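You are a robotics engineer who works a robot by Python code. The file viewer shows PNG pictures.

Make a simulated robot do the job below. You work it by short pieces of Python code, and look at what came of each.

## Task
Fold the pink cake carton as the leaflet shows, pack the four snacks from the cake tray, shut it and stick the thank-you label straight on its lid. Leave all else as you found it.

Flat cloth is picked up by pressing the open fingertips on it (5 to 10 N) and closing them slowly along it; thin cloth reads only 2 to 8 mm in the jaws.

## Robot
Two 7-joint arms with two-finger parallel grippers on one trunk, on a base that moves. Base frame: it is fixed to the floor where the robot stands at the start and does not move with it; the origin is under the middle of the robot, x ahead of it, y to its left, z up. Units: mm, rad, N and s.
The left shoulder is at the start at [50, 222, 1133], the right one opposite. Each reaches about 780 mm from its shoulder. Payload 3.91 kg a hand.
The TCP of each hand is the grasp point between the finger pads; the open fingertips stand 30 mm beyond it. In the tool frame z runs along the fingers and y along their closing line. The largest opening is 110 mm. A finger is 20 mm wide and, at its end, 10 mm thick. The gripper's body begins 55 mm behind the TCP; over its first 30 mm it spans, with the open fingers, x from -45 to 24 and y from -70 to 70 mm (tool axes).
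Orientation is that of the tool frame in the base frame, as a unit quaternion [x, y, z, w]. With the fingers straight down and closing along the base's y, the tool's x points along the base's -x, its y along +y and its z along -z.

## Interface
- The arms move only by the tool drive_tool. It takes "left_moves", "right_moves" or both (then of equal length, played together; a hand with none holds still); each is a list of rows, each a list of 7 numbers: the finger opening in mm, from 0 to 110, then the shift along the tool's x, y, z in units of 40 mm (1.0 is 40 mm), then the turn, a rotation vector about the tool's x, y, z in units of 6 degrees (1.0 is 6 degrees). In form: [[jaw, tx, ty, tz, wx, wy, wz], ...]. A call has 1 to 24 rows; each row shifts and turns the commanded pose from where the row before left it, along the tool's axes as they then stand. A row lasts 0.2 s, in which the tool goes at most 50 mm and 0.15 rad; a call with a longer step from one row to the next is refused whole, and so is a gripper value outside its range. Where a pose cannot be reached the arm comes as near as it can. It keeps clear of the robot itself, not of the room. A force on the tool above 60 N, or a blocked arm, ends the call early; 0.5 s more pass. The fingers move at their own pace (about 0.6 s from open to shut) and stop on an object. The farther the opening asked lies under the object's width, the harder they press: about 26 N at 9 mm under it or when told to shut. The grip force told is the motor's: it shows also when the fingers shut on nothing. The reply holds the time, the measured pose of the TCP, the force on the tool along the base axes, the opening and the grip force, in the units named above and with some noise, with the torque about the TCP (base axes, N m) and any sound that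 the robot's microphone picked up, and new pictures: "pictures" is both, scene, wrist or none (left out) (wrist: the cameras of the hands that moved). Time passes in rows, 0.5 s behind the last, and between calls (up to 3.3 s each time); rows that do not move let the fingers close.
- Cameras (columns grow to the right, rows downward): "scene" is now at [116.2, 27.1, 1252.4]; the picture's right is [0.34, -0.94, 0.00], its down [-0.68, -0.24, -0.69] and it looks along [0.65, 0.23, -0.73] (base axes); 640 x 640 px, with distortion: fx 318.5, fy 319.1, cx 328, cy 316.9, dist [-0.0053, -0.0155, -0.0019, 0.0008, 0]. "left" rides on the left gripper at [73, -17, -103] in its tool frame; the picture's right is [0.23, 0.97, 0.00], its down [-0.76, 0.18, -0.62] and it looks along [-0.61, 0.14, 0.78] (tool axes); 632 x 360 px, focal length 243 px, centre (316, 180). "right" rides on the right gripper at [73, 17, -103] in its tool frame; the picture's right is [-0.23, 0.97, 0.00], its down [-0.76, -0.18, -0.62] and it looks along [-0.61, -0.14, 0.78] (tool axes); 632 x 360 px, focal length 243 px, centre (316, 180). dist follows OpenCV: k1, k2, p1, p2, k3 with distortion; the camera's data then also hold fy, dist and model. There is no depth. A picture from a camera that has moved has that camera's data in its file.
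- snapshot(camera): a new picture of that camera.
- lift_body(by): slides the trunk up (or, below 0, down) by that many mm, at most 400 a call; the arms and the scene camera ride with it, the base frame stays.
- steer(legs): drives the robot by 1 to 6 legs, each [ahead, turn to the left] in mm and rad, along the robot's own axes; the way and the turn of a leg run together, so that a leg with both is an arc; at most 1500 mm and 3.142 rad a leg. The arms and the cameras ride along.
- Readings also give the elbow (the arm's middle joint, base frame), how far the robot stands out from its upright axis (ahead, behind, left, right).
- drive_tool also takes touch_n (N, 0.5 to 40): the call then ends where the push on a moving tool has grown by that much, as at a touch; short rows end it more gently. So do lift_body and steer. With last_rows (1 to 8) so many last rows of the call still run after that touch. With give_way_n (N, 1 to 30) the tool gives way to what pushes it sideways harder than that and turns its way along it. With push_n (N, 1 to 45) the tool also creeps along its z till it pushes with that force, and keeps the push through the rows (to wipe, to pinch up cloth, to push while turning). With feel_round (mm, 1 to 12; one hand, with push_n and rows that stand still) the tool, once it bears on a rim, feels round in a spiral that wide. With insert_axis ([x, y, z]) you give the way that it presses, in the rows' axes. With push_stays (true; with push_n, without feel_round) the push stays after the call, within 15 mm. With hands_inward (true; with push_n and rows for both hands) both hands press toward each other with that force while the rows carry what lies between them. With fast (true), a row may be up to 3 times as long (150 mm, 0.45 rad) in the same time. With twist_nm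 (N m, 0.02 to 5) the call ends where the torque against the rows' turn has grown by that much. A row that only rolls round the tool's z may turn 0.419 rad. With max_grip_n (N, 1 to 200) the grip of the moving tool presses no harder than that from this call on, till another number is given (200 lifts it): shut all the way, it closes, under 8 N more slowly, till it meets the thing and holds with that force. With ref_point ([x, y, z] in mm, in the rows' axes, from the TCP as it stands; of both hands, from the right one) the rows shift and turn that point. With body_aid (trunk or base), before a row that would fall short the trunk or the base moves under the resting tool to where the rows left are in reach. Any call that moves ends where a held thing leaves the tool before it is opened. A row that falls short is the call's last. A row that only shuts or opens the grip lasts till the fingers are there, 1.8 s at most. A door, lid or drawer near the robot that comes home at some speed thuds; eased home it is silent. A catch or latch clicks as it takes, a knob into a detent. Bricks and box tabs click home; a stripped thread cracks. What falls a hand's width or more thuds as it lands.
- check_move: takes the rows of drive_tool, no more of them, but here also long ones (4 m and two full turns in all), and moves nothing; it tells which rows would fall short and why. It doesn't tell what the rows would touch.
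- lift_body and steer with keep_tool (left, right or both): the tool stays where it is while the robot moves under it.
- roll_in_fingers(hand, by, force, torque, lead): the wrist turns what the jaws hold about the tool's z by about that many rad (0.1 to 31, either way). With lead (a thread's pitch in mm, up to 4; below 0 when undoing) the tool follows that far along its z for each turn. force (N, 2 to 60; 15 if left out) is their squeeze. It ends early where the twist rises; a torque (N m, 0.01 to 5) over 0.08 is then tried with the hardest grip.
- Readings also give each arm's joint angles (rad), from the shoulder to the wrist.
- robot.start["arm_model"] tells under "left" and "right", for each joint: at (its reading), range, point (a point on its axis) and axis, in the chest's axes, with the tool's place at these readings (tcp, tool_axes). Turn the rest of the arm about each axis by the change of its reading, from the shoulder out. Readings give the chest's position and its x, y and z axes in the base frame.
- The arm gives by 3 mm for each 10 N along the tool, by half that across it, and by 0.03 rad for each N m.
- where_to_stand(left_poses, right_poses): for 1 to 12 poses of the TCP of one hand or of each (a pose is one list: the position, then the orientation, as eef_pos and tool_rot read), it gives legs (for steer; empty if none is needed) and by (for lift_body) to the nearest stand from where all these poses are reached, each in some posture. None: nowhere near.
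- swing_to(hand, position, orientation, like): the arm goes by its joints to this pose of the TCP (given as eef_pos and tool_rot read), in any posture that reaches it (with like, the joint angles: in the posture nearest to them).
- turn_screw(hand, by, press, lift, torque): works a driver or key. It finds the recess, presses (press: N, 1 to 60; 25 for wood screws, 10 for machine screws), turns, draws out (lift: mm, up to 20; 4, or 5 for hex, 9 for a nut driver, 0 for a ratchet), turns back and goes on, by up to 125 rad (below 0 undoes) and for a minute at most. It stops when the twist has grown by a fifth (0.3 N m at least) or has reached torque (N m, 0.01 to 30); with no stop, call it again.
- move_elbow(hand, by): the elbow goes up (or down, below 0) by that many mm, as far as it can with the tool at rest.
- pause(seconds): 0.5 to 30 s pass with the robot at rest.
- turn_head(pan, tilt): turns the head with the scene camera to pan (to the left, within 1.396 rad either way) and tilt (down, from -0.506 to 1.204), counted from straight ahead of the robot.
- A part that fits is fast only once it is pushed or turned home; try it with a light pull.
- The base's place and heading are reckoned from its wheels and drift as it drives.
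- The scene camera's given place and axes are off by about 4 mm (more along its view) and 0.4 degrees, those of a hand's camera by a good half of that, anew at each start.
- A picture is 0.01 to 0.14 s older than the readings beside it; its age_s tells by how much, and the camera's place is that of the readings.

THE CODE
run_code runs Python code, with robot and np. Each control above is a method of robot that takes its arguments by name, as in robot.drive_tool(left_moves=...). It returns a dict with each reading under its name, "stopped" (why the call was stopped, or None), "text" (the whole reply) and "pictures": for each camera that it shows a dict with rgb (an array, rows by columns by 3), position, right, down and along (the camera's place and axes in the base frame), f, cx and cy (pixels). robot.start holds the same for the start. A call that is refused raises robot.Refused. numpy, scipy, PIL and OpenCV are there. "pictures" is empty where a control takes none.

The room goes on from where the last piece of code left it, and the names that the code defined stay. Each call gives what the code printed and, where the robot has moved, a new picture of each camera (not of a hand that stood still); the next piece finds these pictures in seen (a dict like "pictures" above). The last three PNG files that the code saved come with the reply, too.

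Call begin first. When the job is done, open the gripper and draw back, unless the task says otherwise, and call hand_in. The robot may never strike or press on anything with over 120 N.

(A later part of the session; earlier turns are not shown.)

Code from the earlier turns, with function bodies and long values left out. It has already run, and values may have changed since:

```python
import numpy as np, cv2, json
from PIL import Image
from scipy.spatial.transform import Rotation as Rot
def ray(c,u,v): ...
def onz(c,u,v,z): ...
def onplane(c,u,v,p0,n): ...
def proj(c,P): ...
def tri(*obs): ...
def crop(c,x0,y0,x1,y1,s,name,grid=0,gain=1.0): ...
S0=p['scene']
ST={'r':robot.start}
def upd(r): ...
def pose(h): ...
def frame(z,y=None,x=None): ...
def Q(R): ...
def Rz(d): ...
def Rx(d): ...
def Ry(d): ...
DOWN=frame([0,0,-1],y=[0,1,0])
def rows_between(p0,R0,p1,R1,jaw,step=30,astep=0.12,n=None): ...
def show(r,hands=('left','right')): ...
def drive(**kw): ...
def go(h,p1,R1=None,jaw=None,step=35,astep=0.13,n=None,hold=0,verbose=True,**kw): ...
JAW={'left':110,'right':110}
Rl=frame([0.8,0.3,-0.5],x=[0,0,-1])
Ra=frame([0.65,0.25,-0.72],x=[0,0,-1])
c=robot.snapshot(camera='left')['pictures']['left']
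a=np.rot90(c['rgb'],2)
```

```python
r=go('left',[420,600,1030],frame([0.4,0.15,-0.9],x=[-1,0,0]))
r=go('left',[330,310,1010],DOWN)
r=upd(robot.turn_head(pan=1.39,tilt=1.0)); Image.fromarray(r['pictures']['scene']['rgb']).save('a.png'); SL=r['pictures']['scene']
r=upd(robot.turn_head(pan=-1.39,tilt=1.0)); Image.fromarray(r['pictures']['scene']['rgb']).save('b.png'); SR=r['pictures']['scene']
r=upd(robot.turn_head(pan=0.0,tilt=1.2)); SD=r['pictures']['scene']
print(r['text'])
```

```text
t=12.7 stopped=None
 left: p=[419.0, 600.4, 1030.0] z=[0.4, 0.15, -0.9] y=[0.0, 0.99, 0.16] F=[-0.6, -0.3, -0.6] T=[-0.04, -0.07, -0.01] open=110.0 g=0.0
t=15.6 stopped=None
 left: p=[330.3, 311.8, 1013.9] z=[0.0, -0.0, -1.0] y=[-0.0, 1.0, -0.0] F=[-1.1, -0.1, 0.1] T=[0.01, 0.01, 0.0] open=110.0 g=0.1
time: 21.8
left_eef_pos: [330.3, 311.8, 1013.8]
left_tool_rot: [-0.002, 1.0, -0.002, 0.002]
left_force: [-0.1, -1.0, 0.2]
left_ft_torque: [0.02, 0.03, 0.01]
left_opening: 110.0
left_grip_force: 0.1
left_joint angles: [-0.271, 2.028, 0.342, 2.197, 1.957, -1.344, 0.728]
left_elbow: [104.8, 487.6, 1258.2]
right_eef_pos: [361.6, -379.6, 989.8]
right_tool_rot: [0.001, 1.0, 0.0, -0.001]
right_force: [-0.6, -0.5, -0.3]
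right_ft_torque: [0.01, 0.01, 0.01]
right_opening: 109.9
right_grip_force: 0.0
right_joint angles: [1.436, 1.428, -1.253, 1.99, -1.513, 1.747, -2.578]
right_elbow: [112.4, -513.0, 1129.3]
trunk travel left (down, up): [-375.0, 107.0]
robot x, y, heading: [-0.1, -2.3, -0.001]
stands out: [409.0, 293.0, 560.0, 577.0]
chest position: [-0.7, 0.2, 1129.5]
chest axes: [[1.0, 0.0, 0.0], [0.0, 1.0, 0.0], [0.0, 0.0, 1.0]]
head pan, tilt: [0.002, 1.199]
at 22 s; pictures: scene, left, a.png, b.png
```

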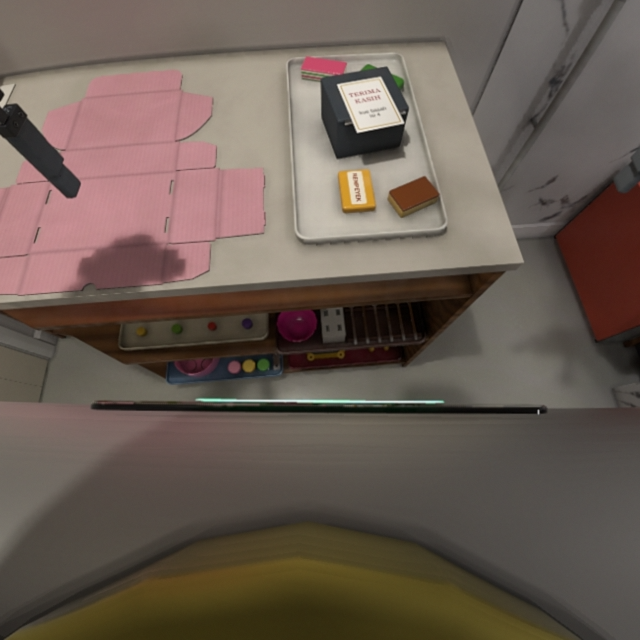

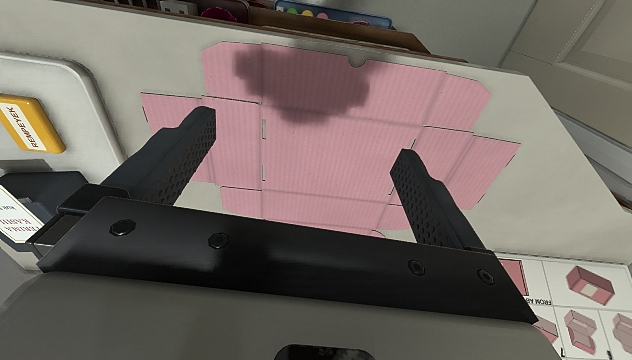

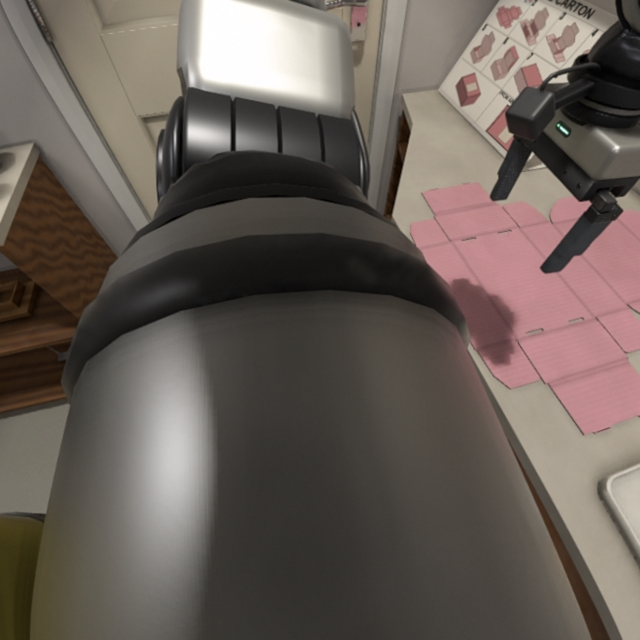

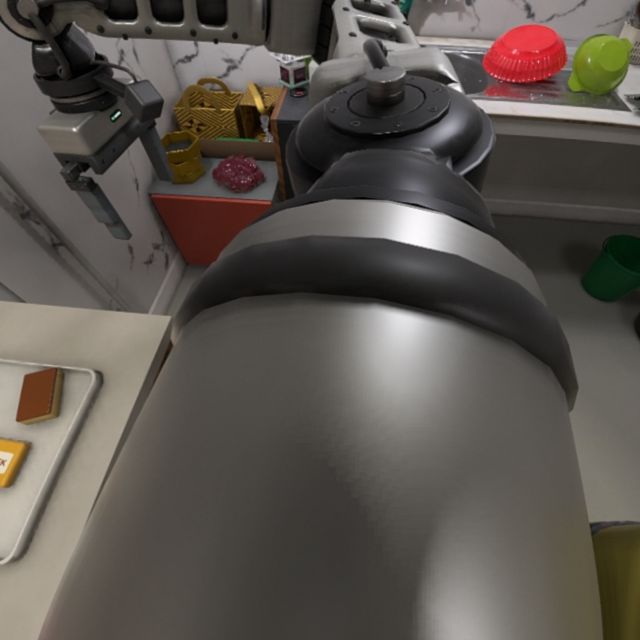

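```python
for uv in [(0,417),(66,402),(130,235),(365,190)]: print('L',uv,onz(SL,*uv,0))
for uv in [(37,145),(0,245)]: print('Ltop',uv,onz(SL,*uv,850))
for uv in [(600,300),(500,213),(640,225),(190,265)]: print('R',uv,onz(SR,*uv,0))
for uv in [(275,548),(314,560),(390,597),(436,615)]: print('wheel',uv,onz(S0,*uv,100))
for uv in [(450,557),(195,472)]: print('cab',uv,onz(S0,*uv,0))
r=upd(robot.turn_head(pan=1.39,tilt=0.5)); SL2=r['pictures']['scene']
```

```text
L (0, 417) [-1162.2   619.6     0. ]
L (66, 402) [-905.   640.2    0. ]
L (130, 235) [-787.3 1576.1    0. ]
L (365, 190) [ 590.1 1720.2    0. ]
Ltop (37, 145) [-474.2  891.   850. ]
Ltop (0, 245) [-436.9  560.5  850. ]
R (600, 300) [-1076.  -1182.3     0. ]
R (500, 213) [ -660.8 -1741.7     0. ]
R (640, 225) [-1468.  -1798.4     0. ]
R (190, 265) [  956.2 -1033.2     0. ]
wheel (275, 548) [199.2 224.5 100. ]
wheel (314, 560) [211.4 104.8 100. ]
wheel (390, 597) [ 202.5 -122.3  100. ]
wheel (436, 615) [ 204.6 -247.6  100. ]
cab (450, 557) [ 370.3 -294.4    0. ]
cab (195, 472) [316.5 624.9   0. ]
at 24 s; pictures: scene
```

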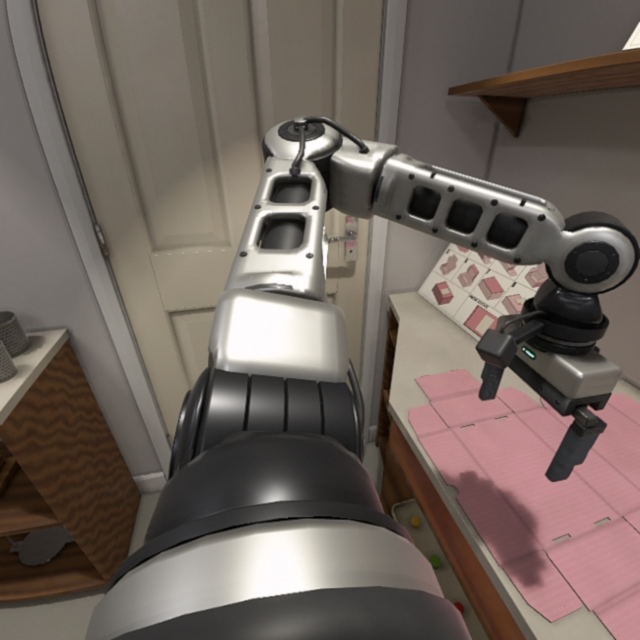

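```python
for uv in [(113,583),(140,490),(0,607)]: print('L',uv,onz(SL2,*uv,0))
print(tri((SL2,66,331),(SL,37,145)), tri((SL2,0,425),(SL,0,245)))
r=upd(robot.turn_head(pan=0.0,tilt=0.85))
r=upd(robot.steer(legs=[[-220,0],[0,np.radians(66)]])); print(r['text'])
```

```text
L (113, 583) [-566.7  692.5    0. ]
L (140, 490) [-577.  1038.3    0. ]
L (0, 607) [-931.   642.4    0. ]
(array([-577.1, 1044.8,  778.9]), [4.054366244448054, 4.054366244447759]) (array([-556.4,  682.2,  754.5]), [1.4045888929026313, 1.404588892902653])
time: 30.2
left_eef_pos: [-365.0, 427.9, 1012.2]
left_tool_rot: [-0.546, 0.838, -0.001, 0.004]
left_force: [-0.9, 0.0, -0.2]
left_ft_torque: [-0.01, 0.03, 0.01]
left_opening: 110.0
left_grip_force: 0.0
left_joint angles: [-0.271, 2.028, 0.344, 2.199, 1.957, -1.342, 0.73]
left_elbow: [-618.6, 295.1, 1261.6]
right_eef_pos: [278.1, 175.2, 990.5]
right_tool_rot: [-0.544, 0.839, 0.0, 0.001]
right_force: [0.1, 0.7, -0.4]
right_ft_torque: [0.01, 0.02, 0.01]
right_opening: 109.9
right_grip_force: 0.1
right_joint angles: [1.435, 1.426, -1.253, 1.988, -1.513, 1.747, -2.578]
right_elbow: [300.6, -112.3, 1129.0]
trunk travel left (down, up): [-373.0, 109.0]
robot x, y, heading: [-214.3, 1.2, 1.148]
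stands out: [409.0, 293.0, 560.0, 577.0]
chest position: [-215.2, 0.1, 1130.6]
chest axes: [[0.4089, 0.9126, 0.0], [-0.9126, 0.4089, 0.0003], [0.0002, -0.0001, 1.0]]
head pan, tilt: [0.002, 0.85]
at 30 s; pictures: scene, right, left
```

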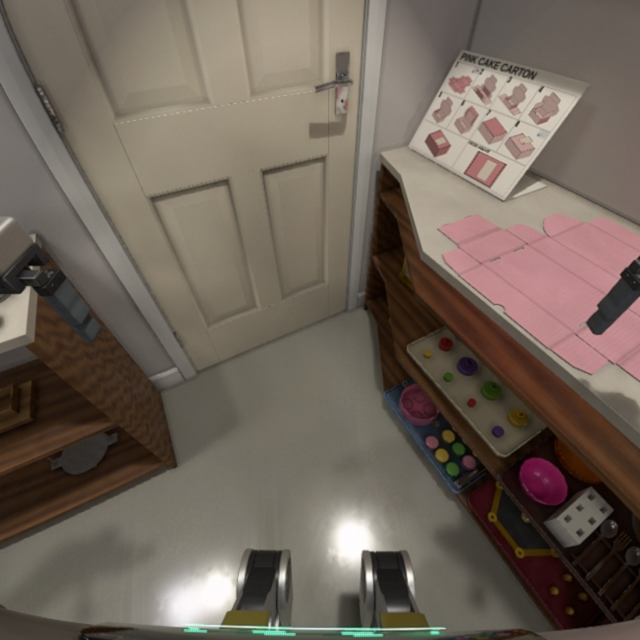

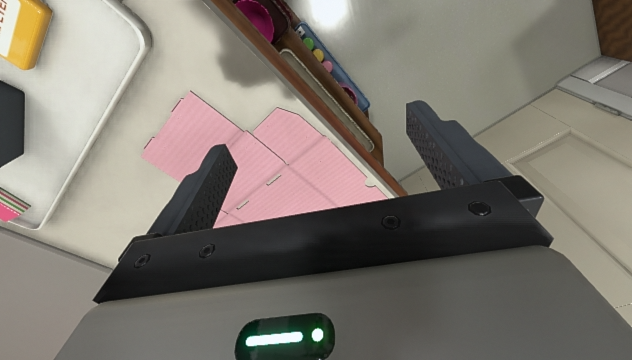

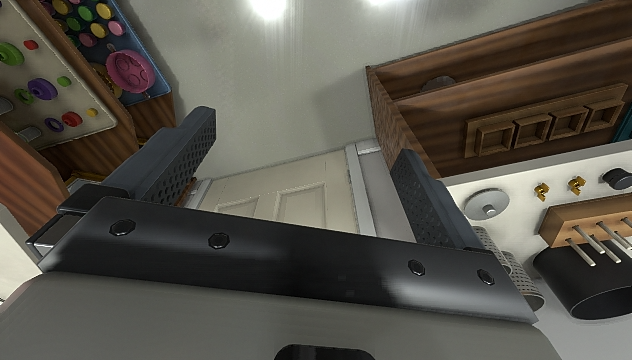

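```python
r=upd(robot.steer(legs=[[355,0],[0,0.085-1.148]])); print(r['text'])
```

```text
time: 35.6
left_eef_pos: [232.9, 666.3, 1012.8]
left_tool_rot: [-0.047, 0.999, -0.002, 0.003]
left_force: [0.0, 0.6, -0.5]
left_ft_torque: [-0.01, -0.04, -0.03]
left_opening: 110.0
left_grip_force: 0.1
left_joint angles: [-0.271, 2.03, 0.344, 2.197, 1.957, -1.342, 0.728]
left_elbow: [-5.7, 818.4, 1260.5]
right_eef_pos: [327.7, -19.5, 990.3]
right_tool_rot: [-0.044, 0.999, 0.0, -0.001]
right_force: [0.9, -0.7, -0.8]
right_ft_torque: [-0.03, 0.0, 0.0]
right_opening: 109.9
right_grip_force: 0.0
right_joint angles: [1.433, 1.426, -1.251, 1.986, -1.513, 1.747, -2.58]
right_elbow: [91.7, -172.3, 1128.3]
trunk travel left (down, up): [-373.0, 109.0]
robot x, y, heading: [-66.0, 326.9, 0.091]
stands out: [409.0, 293.0, 560.0, 577.0]
chest position: [-66.4, 327.1, 1131.8]
chest axes: [[0.9961, 0.0881, 0.0], [-0.0881, 0.9961, -0.0001], [0.0, 0.0001, 1.0]]
head pan, tilt: [0.002, 0.85]
at 36 s; pictures: scene, right, left
```

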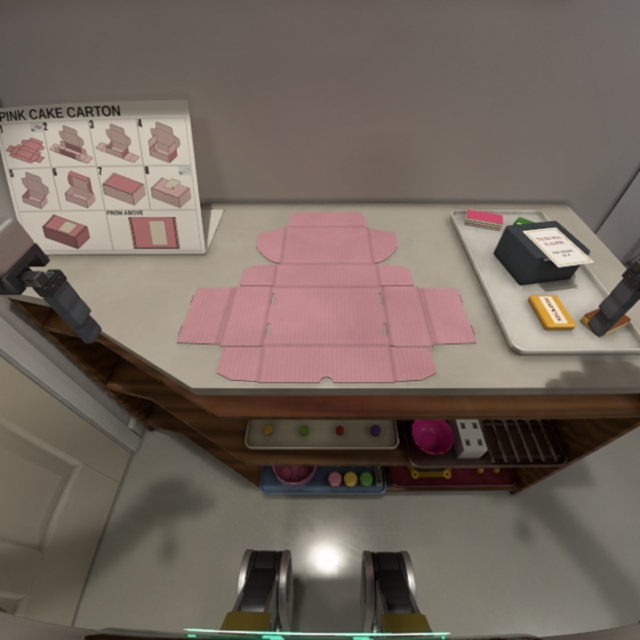

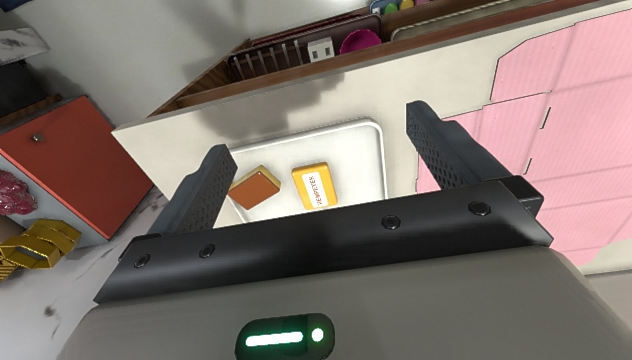

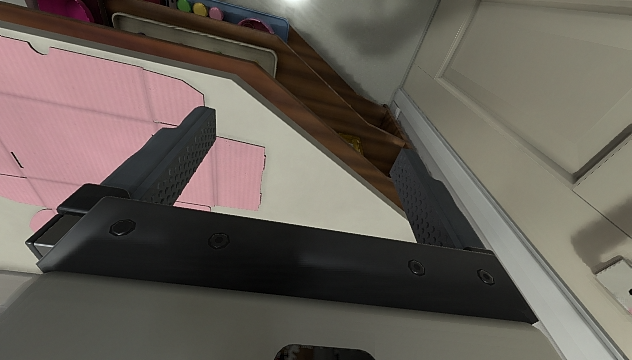

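```python
TH=0.085; RW=Rz(np.degrees(TH)); OW=RW@np.array([0,331.,0])
def toW(p): return RW.T@(np.array(p,float)-OW)
def toB(p): return RW@np.array(p,float)+OW
def camW(c):
    d=dict(c)
    if d.get('W'): return d
    d['position']=toW(c['position'])
    for k in('right','down','along'): d[k]=RW.T@np.array(c[k],float)
    d['W']=True
    return d
def pose(h):
    r=ST['r']; return toW(r[h+'_eef_pos']),RW.T@Rot.from_quat(r[h+'_tool_rot']).as_matrix()
def force(h): return RW.T@np.array(ST['r'][h+'_force'])
def tip(h,l=30):
    p,R=pose(h); return p+R[:,2]*l
def snap(cam): return camW(robot.snapshot(camera=cam)['pictures'][cam])
def show(r,hands=('left','right')):
    s=f"t={r['time']} stopped={r['stopped']}"
    for h in hands:
        R=RW.T@Rot.from_quat(r[h+'_tool_rot']).as_matrix(); p=toW(r[h+'_eef_pos'])
        s+=f"\n {h}: p={p} tip={p+30*R[:,2]} z={np.round(R[:,2],2).tolist()} y={np.round(R[:,1],2).tolist()} F={RW.T@np.array(r[h+'_force'])} open={r[h+'_opening']} g={r[h+'_grip_force']}"
    std=('time','left_','right_','trunk','robot x','stands','chest','head pan','left joints','right joints')
    for l in r['text'].split('\n'):
        if not l.startswith(std): s+='\n  >> '+l
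    print(s)
def rect(c,x0,x1,y0,y1,z,s=2.0,name=None,grid=50,gain=1.0):
    xs=np.arange(x1,x0,-1/s);ys=np.arange(y1,y0,-1/s)
    Y,X=np.meshgrid(ys,xs)
    P=np.stack([X.ravel(),Y.ravel(),np.full(X.size,z)],1)-c['position']
    a=P@c['right'];b=P@c['down'];d=P@c['along']
    x=a/d;y=b/d
    if 'dist' in c:
        k1,k2,p1,p2,k3=c['dist'];r2=x*x+y*y;f=1+k1*r2+k2*r2*r2
        x,y=x*f+2*p1*x*y+p2*(r2+2*x*x),y*f+p1*(r2+2*y*y)+2*p2*x*y
    u=x*c['f']+c['cx'];v=y*c.get('fy',c['f'])+c['cy'];u[d<0]=-10
    im=cv2.remap(c['rgb'],u.reshape(X.shape).astype(np.float32),v.reshape(X.shape).astype(np.float32),cv2.INTER_CUBIC)
    im=np.ascontiguousarray(np.clip(im*gain,0,255).astype(np.uint8))
    if grid:
        for gx in np.arange(np.ceil(x0/grid)*grid,x1,grid):
            for gy in np.arange(np.ceil(y0/grid)*grid,y1,grid):
                cv2.drawMarker(im,(int((y1-gy)*s),int((x1-gx)*s)),(0,120,255),cv2.MARKER_CROSS,7,1)
            cv2.putText(im,str(int(gx)),(2,int((x1-gx)*s)+4),0,0.45,(0,0,255),1)
        for gy in np.arange(np.ceil(y0/grid)*grid,y1,grid): cv2.putText(im,str(int(gy)),(int((y1-gy)*s)-12,12),0,0.45,(0,0,255),1)
    if name: Image.fromarray(im).save(name)
    return im
S2=snap('scene')
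rect(S2,300,900,-320,320,802,2.2,'a.png');
show(ST['r'])
```

```text
t=35.6 stopped=None
 left: p=[ 288.6  313.1 1012.8] tip=[288.8 313.  982.8] z=[0.01, -0.0, -1.0] y=[-0.01, 1.0, -0.0] F=[ 0.1  0.6 -0.5] open=110.0 g=0.1
 right: p=[ 324.9 -378.3  990.3] tip=[ 324.8 -378.2  960.3] z=[-0.0, 0.0, -1.0] y=[-0.0, 1.0, 0.0] F=[ 0.8 -0.8 -0.8] open=109.9 g=0.0
at 36 s; pictures: a.png
```

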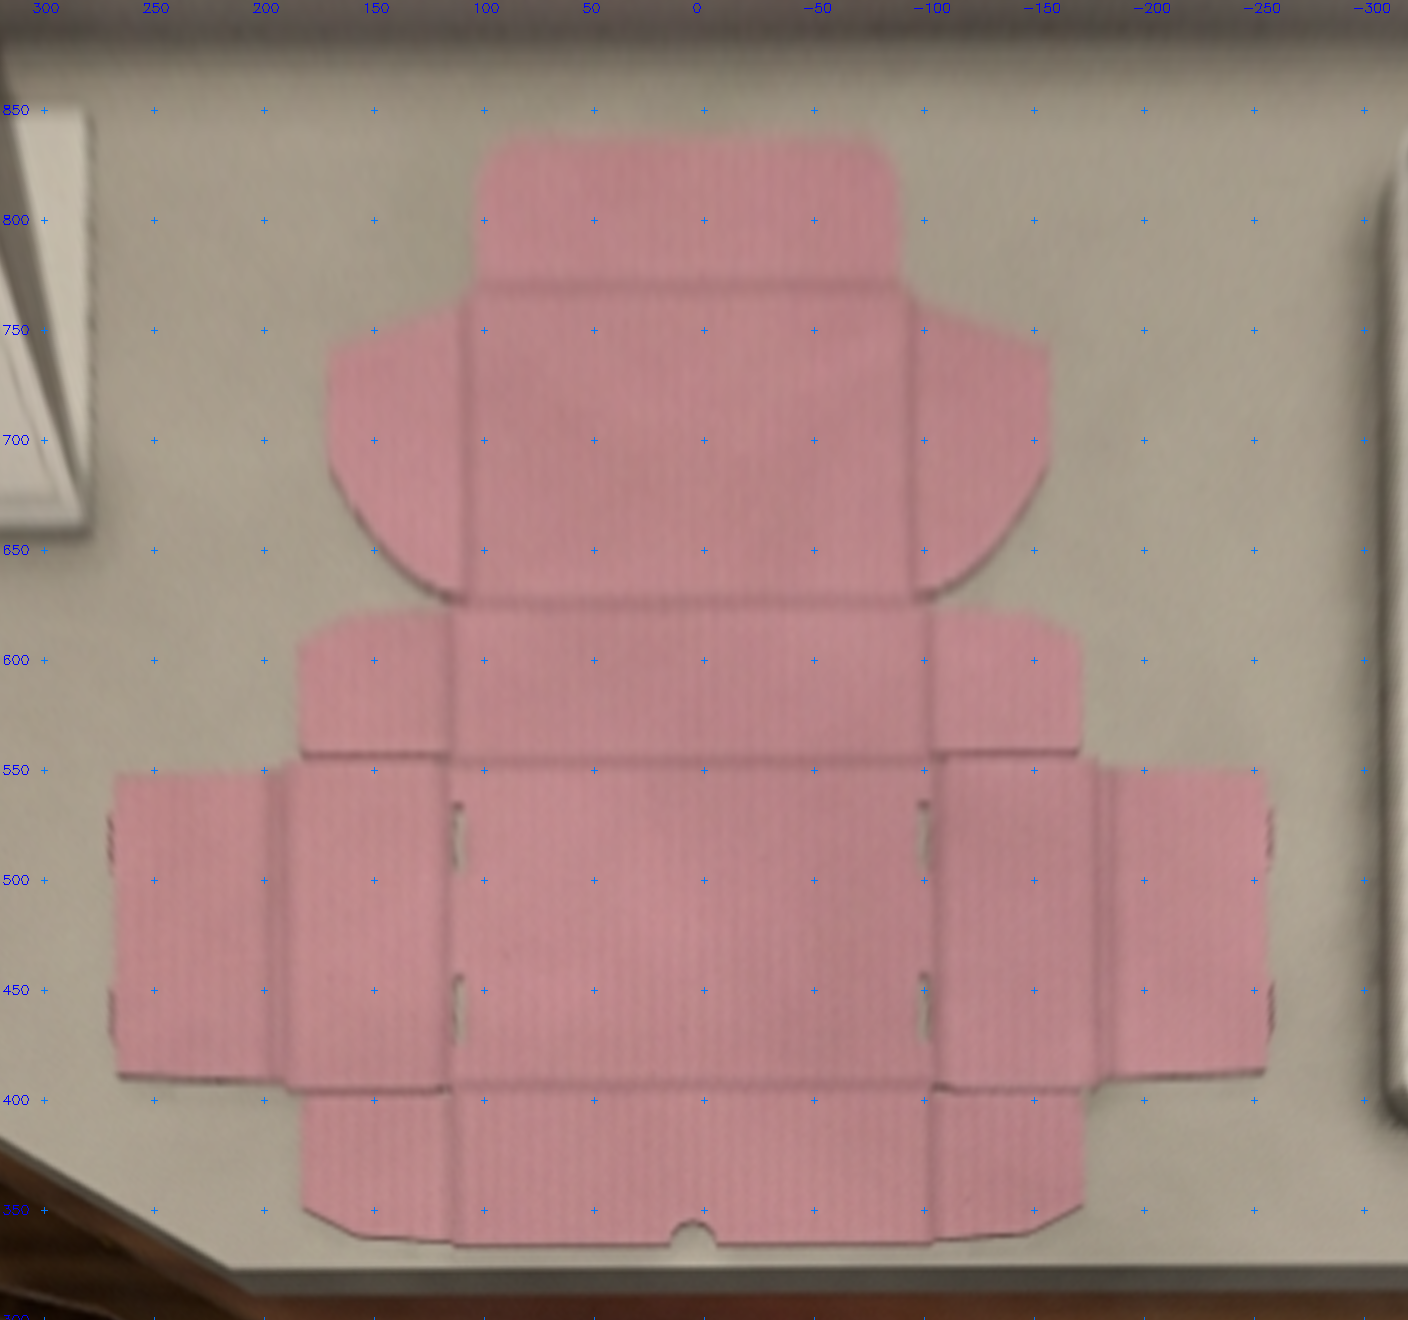

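```python
r=go('right',[450,-200,900],frame([0.3,0,-1],y=[0,1,0]))
R1=snap('right')
r=go('left',[450,200,900],frame([0.3,0,-1],y=[0,1,0]))
L2=snap('left')
crop(np.rot90(R1['rgb'],2),0,130,632,360,2.5,'a.png')
crop(np.rot90(L2['rgb'],2),0,130,632,360,2.5,'b.png');
```

```text
t=37.6 stopped=None
 right: p=[ 448.7 -200.4  899.9] tip=[ 457.3 -200.4  871.1] z=[0.29, -0.0, -0.96] y=[0.0, 1.0, -0.0] F=[-0.5 -1.2  0.1] open=109.9 g=0.1
t=39.5 stopped=None
 left: p=[449.5 198.3 898.9] tip=[458.  198.2 870.1] z=[0.28, -0.0, -0.96] y=[0.0, 1.0, -0.0] F=[-0.5 -0.4  0.3] open=110.0 g=0.0
at 39 s; pictures: scene, right, left, a.png, b.png
```

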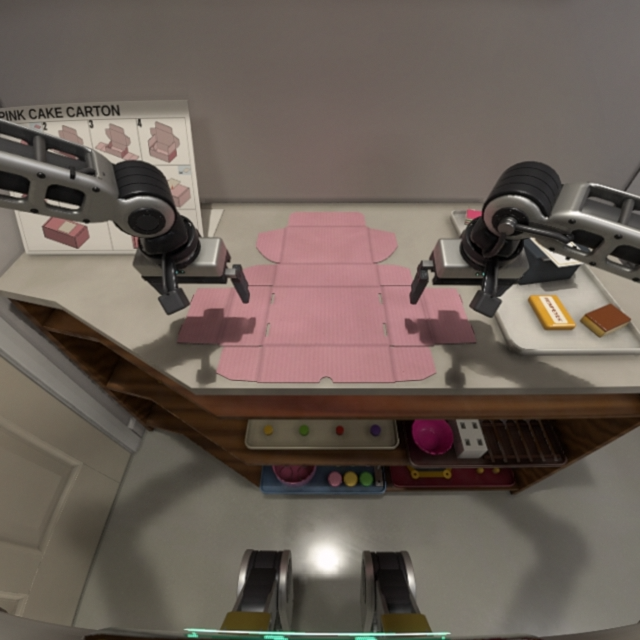

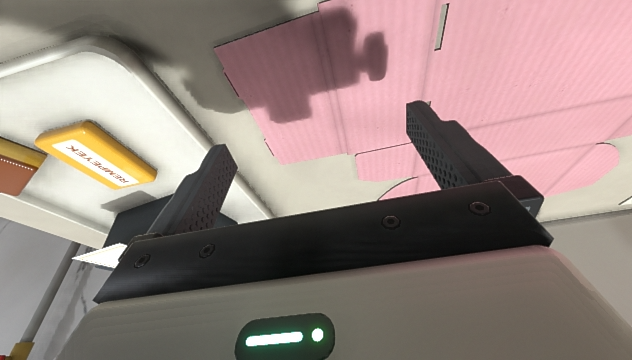

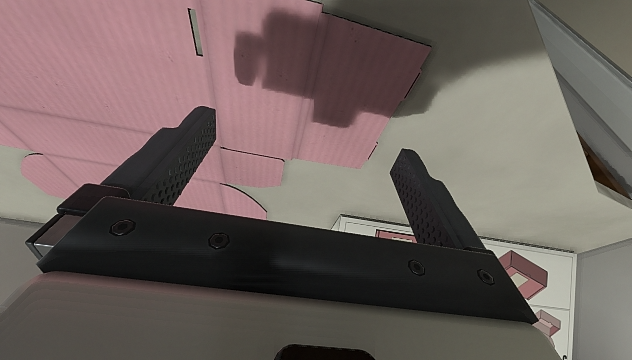

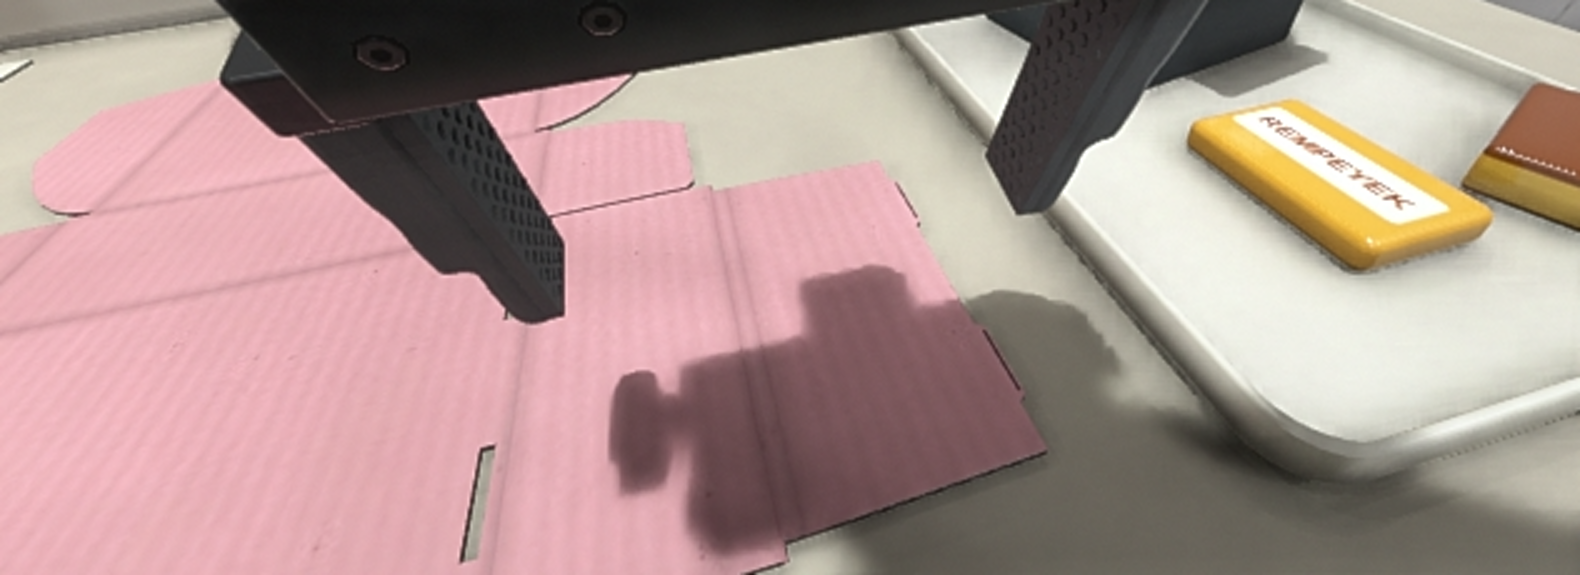

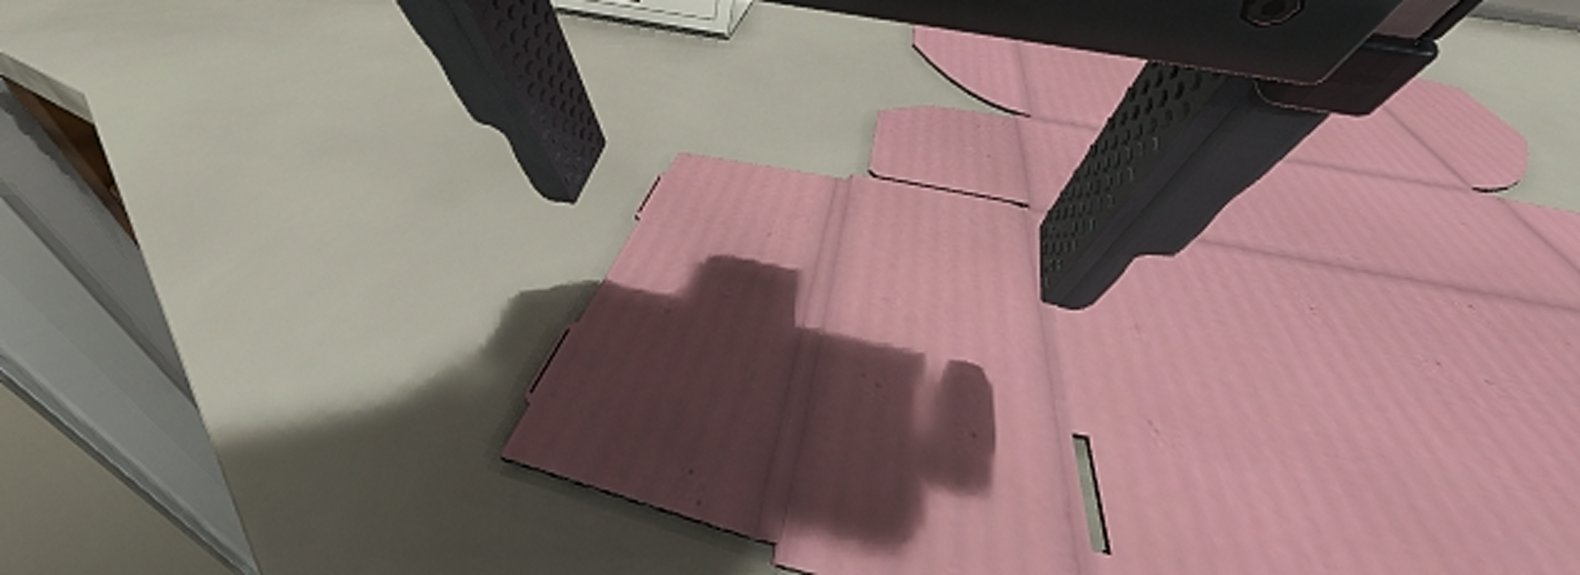

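```python
def tipgo(h,t,R=None,l=30,**kw):
    if R is None: R=pose(h)[1]
    return go(h,np.array(t,float)-R[:,2]*l,R,**kw)
r=tipgo('right',[370,-230,830],DOWN,jaw=0,hold=3)
r=tipgo('right',[370,-230,785],DOWN,step=3,touch_n=3)
r=upd(robot.pause(seconds=0.5)); show(r,('right',))
R2=snap('right')
r=tipgo('left',[390,235,830],DOWN,jaw=0,hold=3)
r=tipgo('left',[390,235,785],DOWN,step=3,touch_n=3)
r=upd(robot.pause(seconds=0.5)); show(r,('left',))
L3=snap('left')
crop(np.rot90(R2['rgb'],2),100,130,500,360,4,'a.png')
crop(np.rot90(L3['rgb'],2),130,130,530,360,4,'b.png');
```

```text
t=40.8 stopped=None
 right: p=[ 371.1 -228.3  860.5] tip=[ 371.2 -228.3  830.5] z=[0.01, -0.0, -1.0] y=[0.0, 1.0, -0.0] F=[-0.1  0.3  0.4] open=0.0 g=20.9
t=43.9 stopped=stopped in row 13 (right hand): the force on the tool changed by as much as was asked; the commanded pose now lies on the row's line, as far along as the tool got
 right: p=[ 369.4 -228.4  830.3] tip=[ 369.4 -228.5  800.3] z=[-0.0, -0.0, -1.0] y=[0.0, 1.0, -0.0] F=[0.5 0.1 0.6] open=0.0 g=20.2
  >> stopped in row 13 (right hand): the force on the tool changed by as much as was asked; the commanded pose now lies on the row's line, as far along as the tool got
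t=44.4 stopped=None
 right: p=[ 369.5 -228.4  830.3] tip=[ 369.4 -228.5  800.3] z=[-0.0, -0.0, -1.0] y=[0.0, 1.0, -0.0] F=[-0.4 -0.2 -1.1] open=0.0 g=20.4
t=45.7 stopped=None
 left: p=[390.8 235.6 859.4] tip=[390.9 235.6 829.4] z=[0.0, 0.0, -1.0] y=[-0.0, 1.0, 0.0] F=[-0.4 -0.6 -0.6] open=0.0 g=18.7
t=48.6 stopped=stopped in row 12 (left hand): the force on the tool changed by as much as was asked; the commanded pose now lies on the row's line, as far along as the tool got
 left: p=[389.  234.1 830.5] tip=[389.  234.2 800.5] z=[0.0, 0.0, -1.0] y=[0.0, 1.0, 0.0] F=[ 0.   0.5 -0.2] open=0.0 g=19.2
  >> stopped in row 12 (left hand): the force on the tool changed by as much as was asked; the commanded pose now lies on the row's line, as far along as the tool got
t=49.2 stopped=None
 left: p=[389.  234.1 830.5] tip=[389.  234.1 800.5] z=[0.0, 0.0, -1.0] y=[-0.0, 1.0, 0.0] F=[0.5 0.2 0.7] open=0.0 g=18.6
at 49 s; pictures: scene, right, left, a.png, b.png
```

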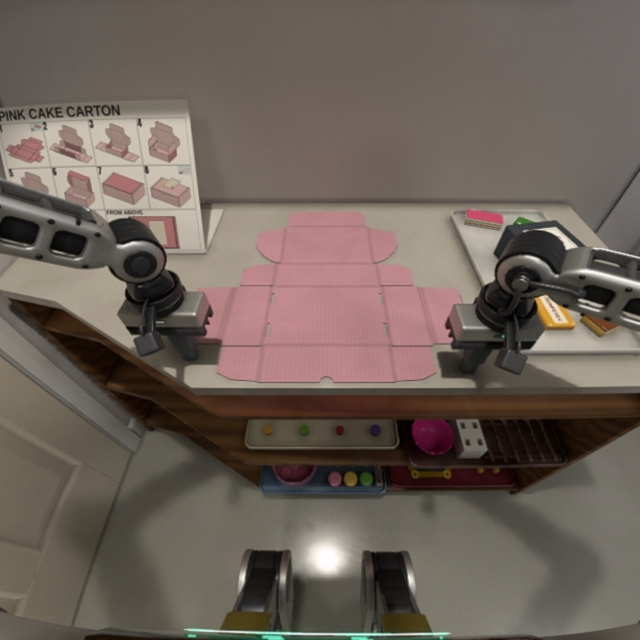

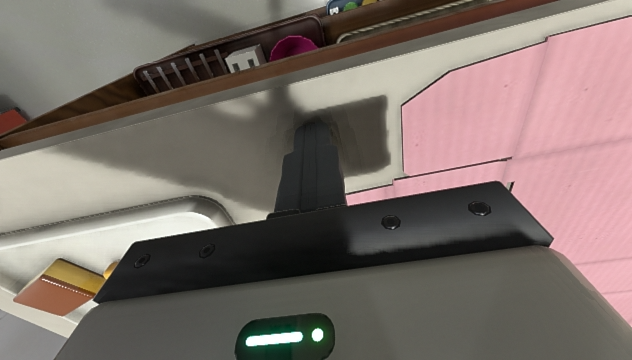

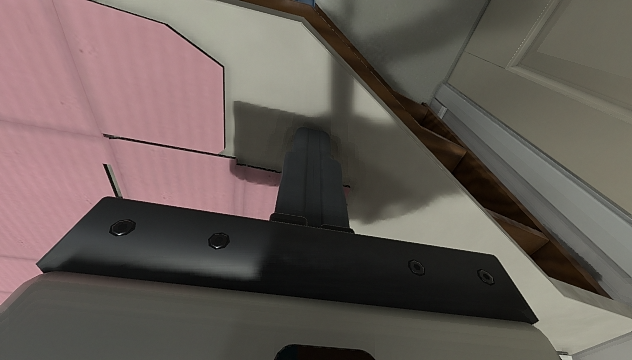

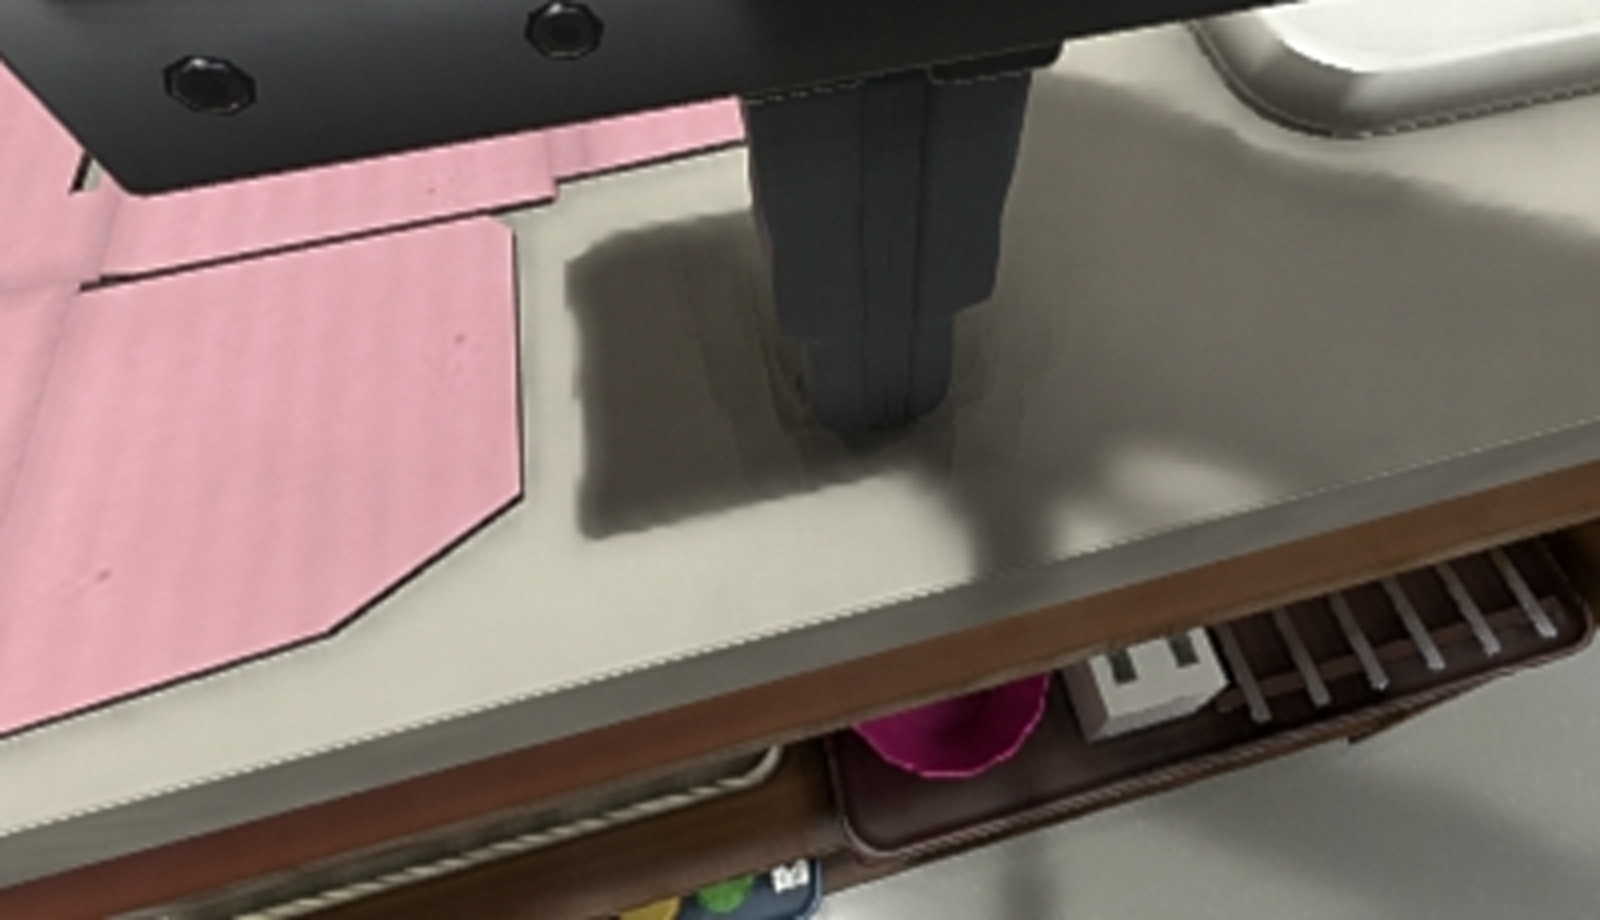

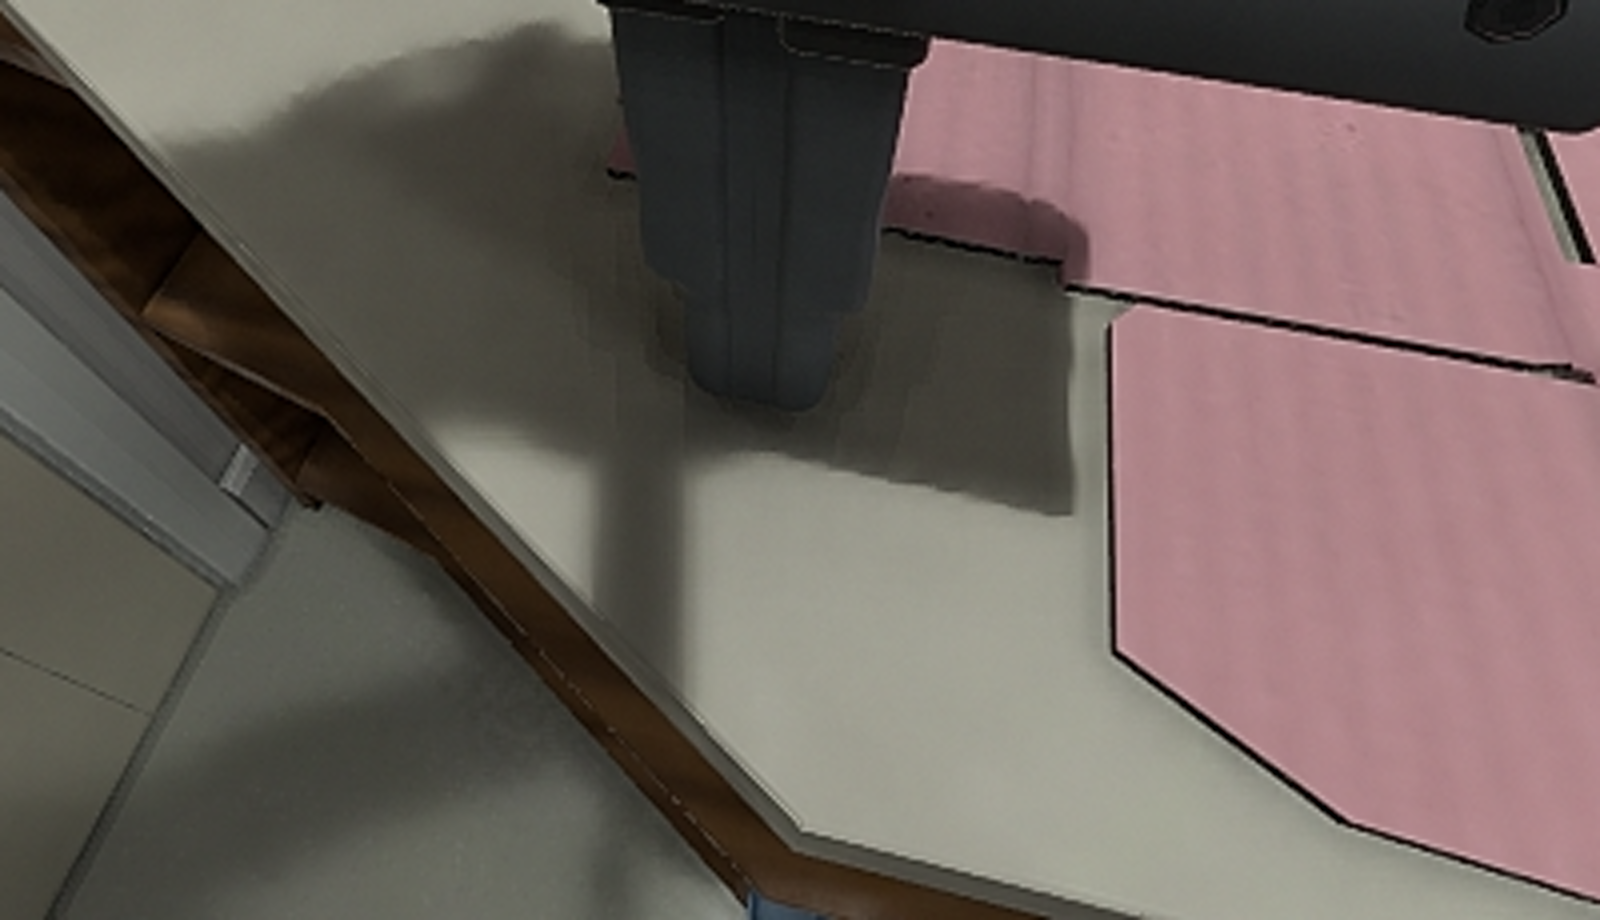

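```python
r=tipgo('left',[390,235,900],DOWN)
r=tipgo('right',[380,-230,900],DOWN,jaw=110)
Rr=frame([np.cos(np.radians(30)),0.25,-np.sin(np.radians(30))],x=[0,0,-1])
tg=np.array([385,-190,850])
print(robot.check_move(right_moves=rows_between(*pose('right'),tg+[0,0,60],Rr,110,n=10))['text'])
print(robot.check_move(right_moves=rows_between(*pose('right'),tg,Rr,110,n=10))['text'])
print(tg+Rr@np.array([73,17,-103]))
```

```text
t=50.3 stopped=None
 left: p=[387.2 234.8 930.5] tip=[387.2 234.8 900.5] z=[0.0, 0.0, -1.0] y=[-0.0, 1.0, 0.0] F=[ 0.2 -0.2  0.6] open=0.0 g=19.4
t=51.4 stopped=None
 right: p=[ 376.5 -234.1  928.1] tip=[ 376.5 -234.   898.1] z=[0.0, 0.0, -1.0] y=[0.0, 1.0, 0.0] F=[ 0.6  0.2 -0.4] open=109.5 g=0.1
every row is in reach
right hand would fall short: row 9, 10 (row 9: joint 5 at its end (1 is at the shoulder); short by 9.0 mm and 0.105 rad; another posture of the arm reaches the last pose; with body_aid the robot looks for a place from which the rows are in reach)
[ 259.7 -208.5  836.1]
at 51 s; pictures: scene, right, left
```

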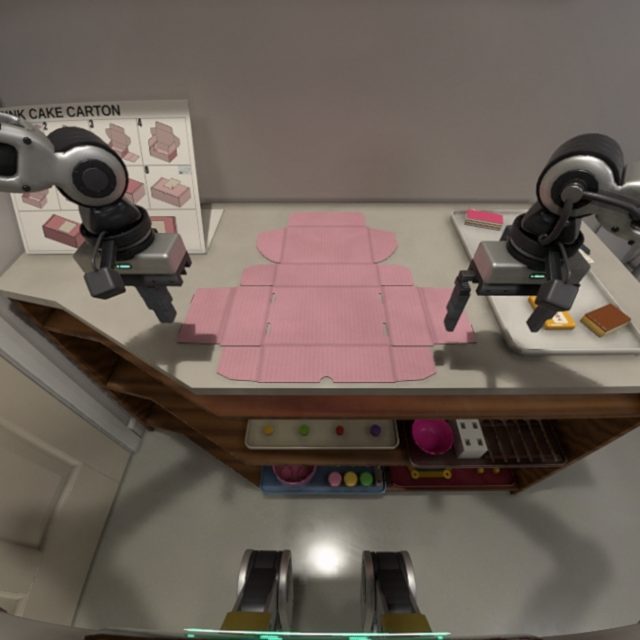

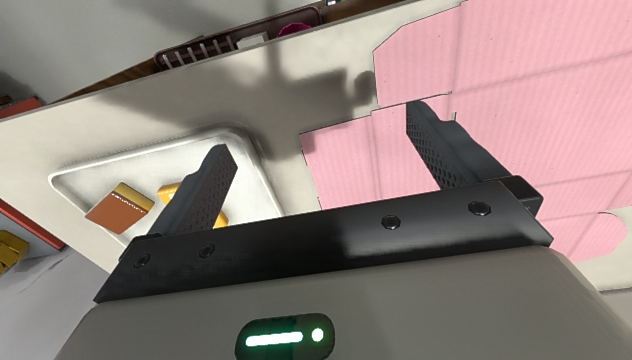

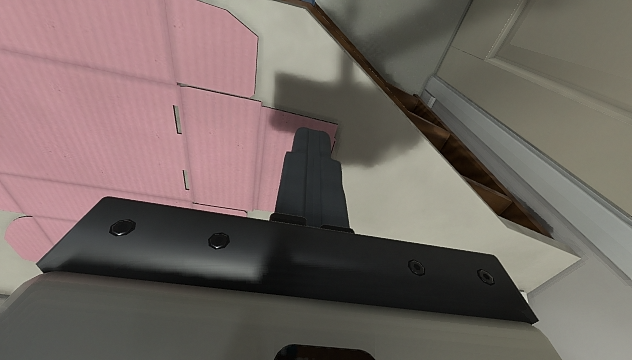

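```python
def rel(h,d,n=1,hold=0,jaw=None,**kw):
    p0,R0=pose(h)
    if jaw is None: jaw=JAW[h]
    JAW[h]=jaw
    rows=rows_between(p0,R0,p0+np.array(d,float),R0,jaw,n=n)+[[float(jaw),0,0,0,0,0,0]]*hold
    return drive(**{h+'_moves':rows},**kw)
p00=pose('right')[0]; cum=np.zeros(3)
for d,hold in [([0,0,0],3),([0,0,0],3),([20,0,0],0),([0,0,0],3),([-20,0,0],0),([0,0,0],3),([0,20,0],0),([0,-20,0],0),([0,0,20],0),([0,0,-20],0),([2,0,0],0),([2,0,0],0),([-2,0,0],0),([-2,0,0],0),([0,2,0],0),([0,2,0],0),([0,-2,0],0),([0,-2,0],0)]:
    r=rel('right',d,hold=hold); cum+=d
    print(d,hold,pose('right')[0]-p00-cum, r['chest position'],r['right_elbow'])
```

```text
[0, 0, 0] 3 [0.3 0.4 0. ] [-67.9, 326.7, 1129.9] [204.7, -106.2, 1092.9]
[0, 0, 0] 3 [ 0.3  0.3 -0.1] [-67.9, 326.7, 1129.9] [204.7, -106.2, 1092.9]
[20, 0, 0] 0 [1.7 2.6 0.7] [-68.0, 326.6, 1129.9] [212.5, -95.8, 1090.6]
[0, 0, 0] 3 [1.5 2.7 0.6] [-67.9, 326.7, 1129.9] [212.5, -95.8, 1090.6]
[-20, 0, 0] 0 [2.8 1.9 1. ] [-67.8, 326.7, 1129.9] [203.9, -104.0, 1091.5]
[0, 0, 0] 3 [3.3 2.9 1.2] [-67.9, 326.7, 1129.9] [203.9, -104.0, 1091.5]
[0, 20, 0] 0 [1.3 2.7 2.5] [-67.9, 326.5, 1129.9] [216.5, -94.0, 1088.9]
[0, -20, 0] 0 [1.8 3.6 1. ] [-67.8, 326.9, 1129.9] [204.9, -106.7, 1091.1]
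[0, 0, 20] 0 [2.4 3.  2.2] [-67.9, 326.6, 1129.9] [209.4, -105.6, 1097.7]
[0, 0, -20] 0 [1.5 1.6 3.1] [-67.9, 326.6, 1129.9] [206.6, -107.1, 1092.8]
[2, 0, 0] 0 [2.6 2.2 2.5] [-67.8, 326.8, 1129.9] [207.9, -101.7, 1091.8]
[2, 0, 0] 0 [3.  1.9 3.3] [-67.8, 326.7, 1129.9] [205.2, -103.2, 1089.8]
[-2, 0, 0] 0 [2.  1.9 3.1] [-67.9, 326.7, 1129.9] [207.7, -106.8, 1091.1]
[-2, 0, 0] 0 [2.9 3.  3.1] [-67.9, 326.7, 1129.9] [205.0, -105.8, 1091.2]
[0, 2, 0] 0 [3.8 2.3 2.1] [-67.8, 326.7, 1129.9] [205.7, -104.0, 1090.1]
[0, 2, 0] 0 [2.4 2.9 2.5] [-67.8, 326.7, 1129.9] [207.8, -101.2, 1088.9]
[0, -2, 0] 0 [2.5 1.5 3.8] [-67.9, 326.7, 1129.9] [207.9, -105.6, 1089.5]
[0, -2, 0] 0 [2.6 2.3 1.8] [-67.9, 326.7, 1129.9] [207.2, -106.9, 1090.1]
at 63 s; pictures: scene
```

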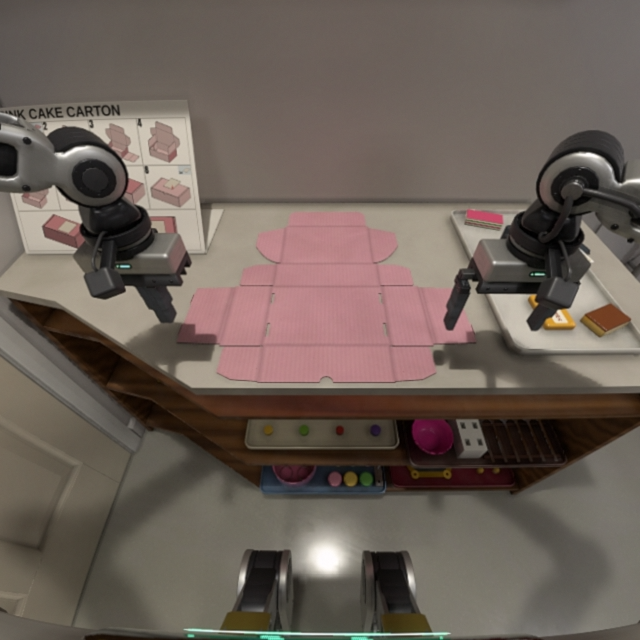

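```python
CMD={}
def sync(h):
    p,R=pose(h); CMD[h]=(p.copy(),R.copy())
sync('left'); sync('right')
def apply_rows(p,R,rows):
    p=p.copy();R=R.copy()
    for w in rows:
        p=p+R@(np.array(w[1:4])*40); R=R@Rot.from_rotvec(np.radians(np.array(w[4:7])*6)).as_matrix()
    return p,R
def drive(**kw):
    r=robot.drive_tool(**kw); upd(r)
    for h in('left','right'):
        rows=kw.get(h+'_moves')
        if rows is None: continue
        JAW[h]=rows[-1][0]
        pm,Rm=pose(h); F=force(h)
        pc,Rc=apply_rows(*CMD[h],rows)
        # compliance
        Ft=Rm.T@F; defl=Rm@(Ft*np.array([.15,.15,.3])) if np.linalg.norm(F)>2.5 else np.zeros(3)
        pe=pm-defl
        ang=np.linalg.norm(Rot.from_matrix(Rc.T@Rm).as_rotvec())
        special=any(k in kw for k in('push_n','give_way_n'))
        if r['stopped'] or special or np.linalg.norm(pe-pc)>7 or ang>0.05:
            if not(r['stopped'] or special): print('  !! resync',h,pe-pc,round(ang,3))
            CMD[h]=(pe,Rm)
        else:
            k=0.25 if np.linalg.norm(F)<2.5 else 0.0
            CMD[h]=(pc+k*(pe-pc),Rc@Rot.from_rotvec(k*Rot.from_matrix(Rc.T@Rm).as_rotvec()).as_matrix())
    return r
def path_rows(h,wps,step=30,astep=0.12):
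    # wps: list of (tcp, R, jaw)
    p0,R0=CMD[h];rows=[]
    for p1,R1,j in wps:
        rows+=rows_between(p0,R0,p1,R1,j,step,astep);p0,R0=np.array(p1,float),R1
    return rows
def run_rows(h,rows,verbose=True,**kw):
    while rows:
        r=drive(**{h+'_moves':rows[:24]},**kw); rows=rows[24:]
        if r['stopped']: break
    if verbose: show(r,(h,))
    return r
def go(h,p1,R1=None,jaw=None,step=30,astep=0.12,n=None,hold=0,verbose=True,**kw):
    p0,R0=CMD[h]
    if R1 is None: R1=R0
    if jaw is None: jaw=JAW[h]
    rows=rows_between(p0,R0,p1,R1,jaw,step,astep,n)+[[float(jaw),0,0,0,0,0,0]]*hold
    return run_rows(h,rows,verbose,**kw)
def tipgo(h,t,R=None,l=30,**kw):
    if R is None: R=CMD[h][1]
    return go(h,np.array(t,float)-R[:,2]*l,R,**kw)
def rel(h,d,**kw): return go(h,CMD[h][0]+np.array(d,float),**kw)
def chk(h,wps,l=30):
    p0,R0=CMD[h];rows=[]
    for t,R1 in wps:
        p1=np.array(t,float)-R1[:,2]*l
        rows+=rows_between(p0,R0,p1,R1,JAW[h],n=max(1,min(6,24//len(wps))));p0,R0=p1,R1
    t=robot.check_move(**{h+'_moves':rows})['text']; print(t); return t
Rr=frame([np.cos(np.radians(30)),0.45,-np.sin(np.radians(30))],x=[0,0,-1])
tg=np.array([390,-170,845])
chk('right',[(tg+[0,0,60],Rr),(tg,Rr)],l=0); print(tg+Rr@np.array([73,17,-103]))
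```

```text
every row is in reach
[ 271.3 -212.5  827. ]
at 63 s; pictures: scene
```

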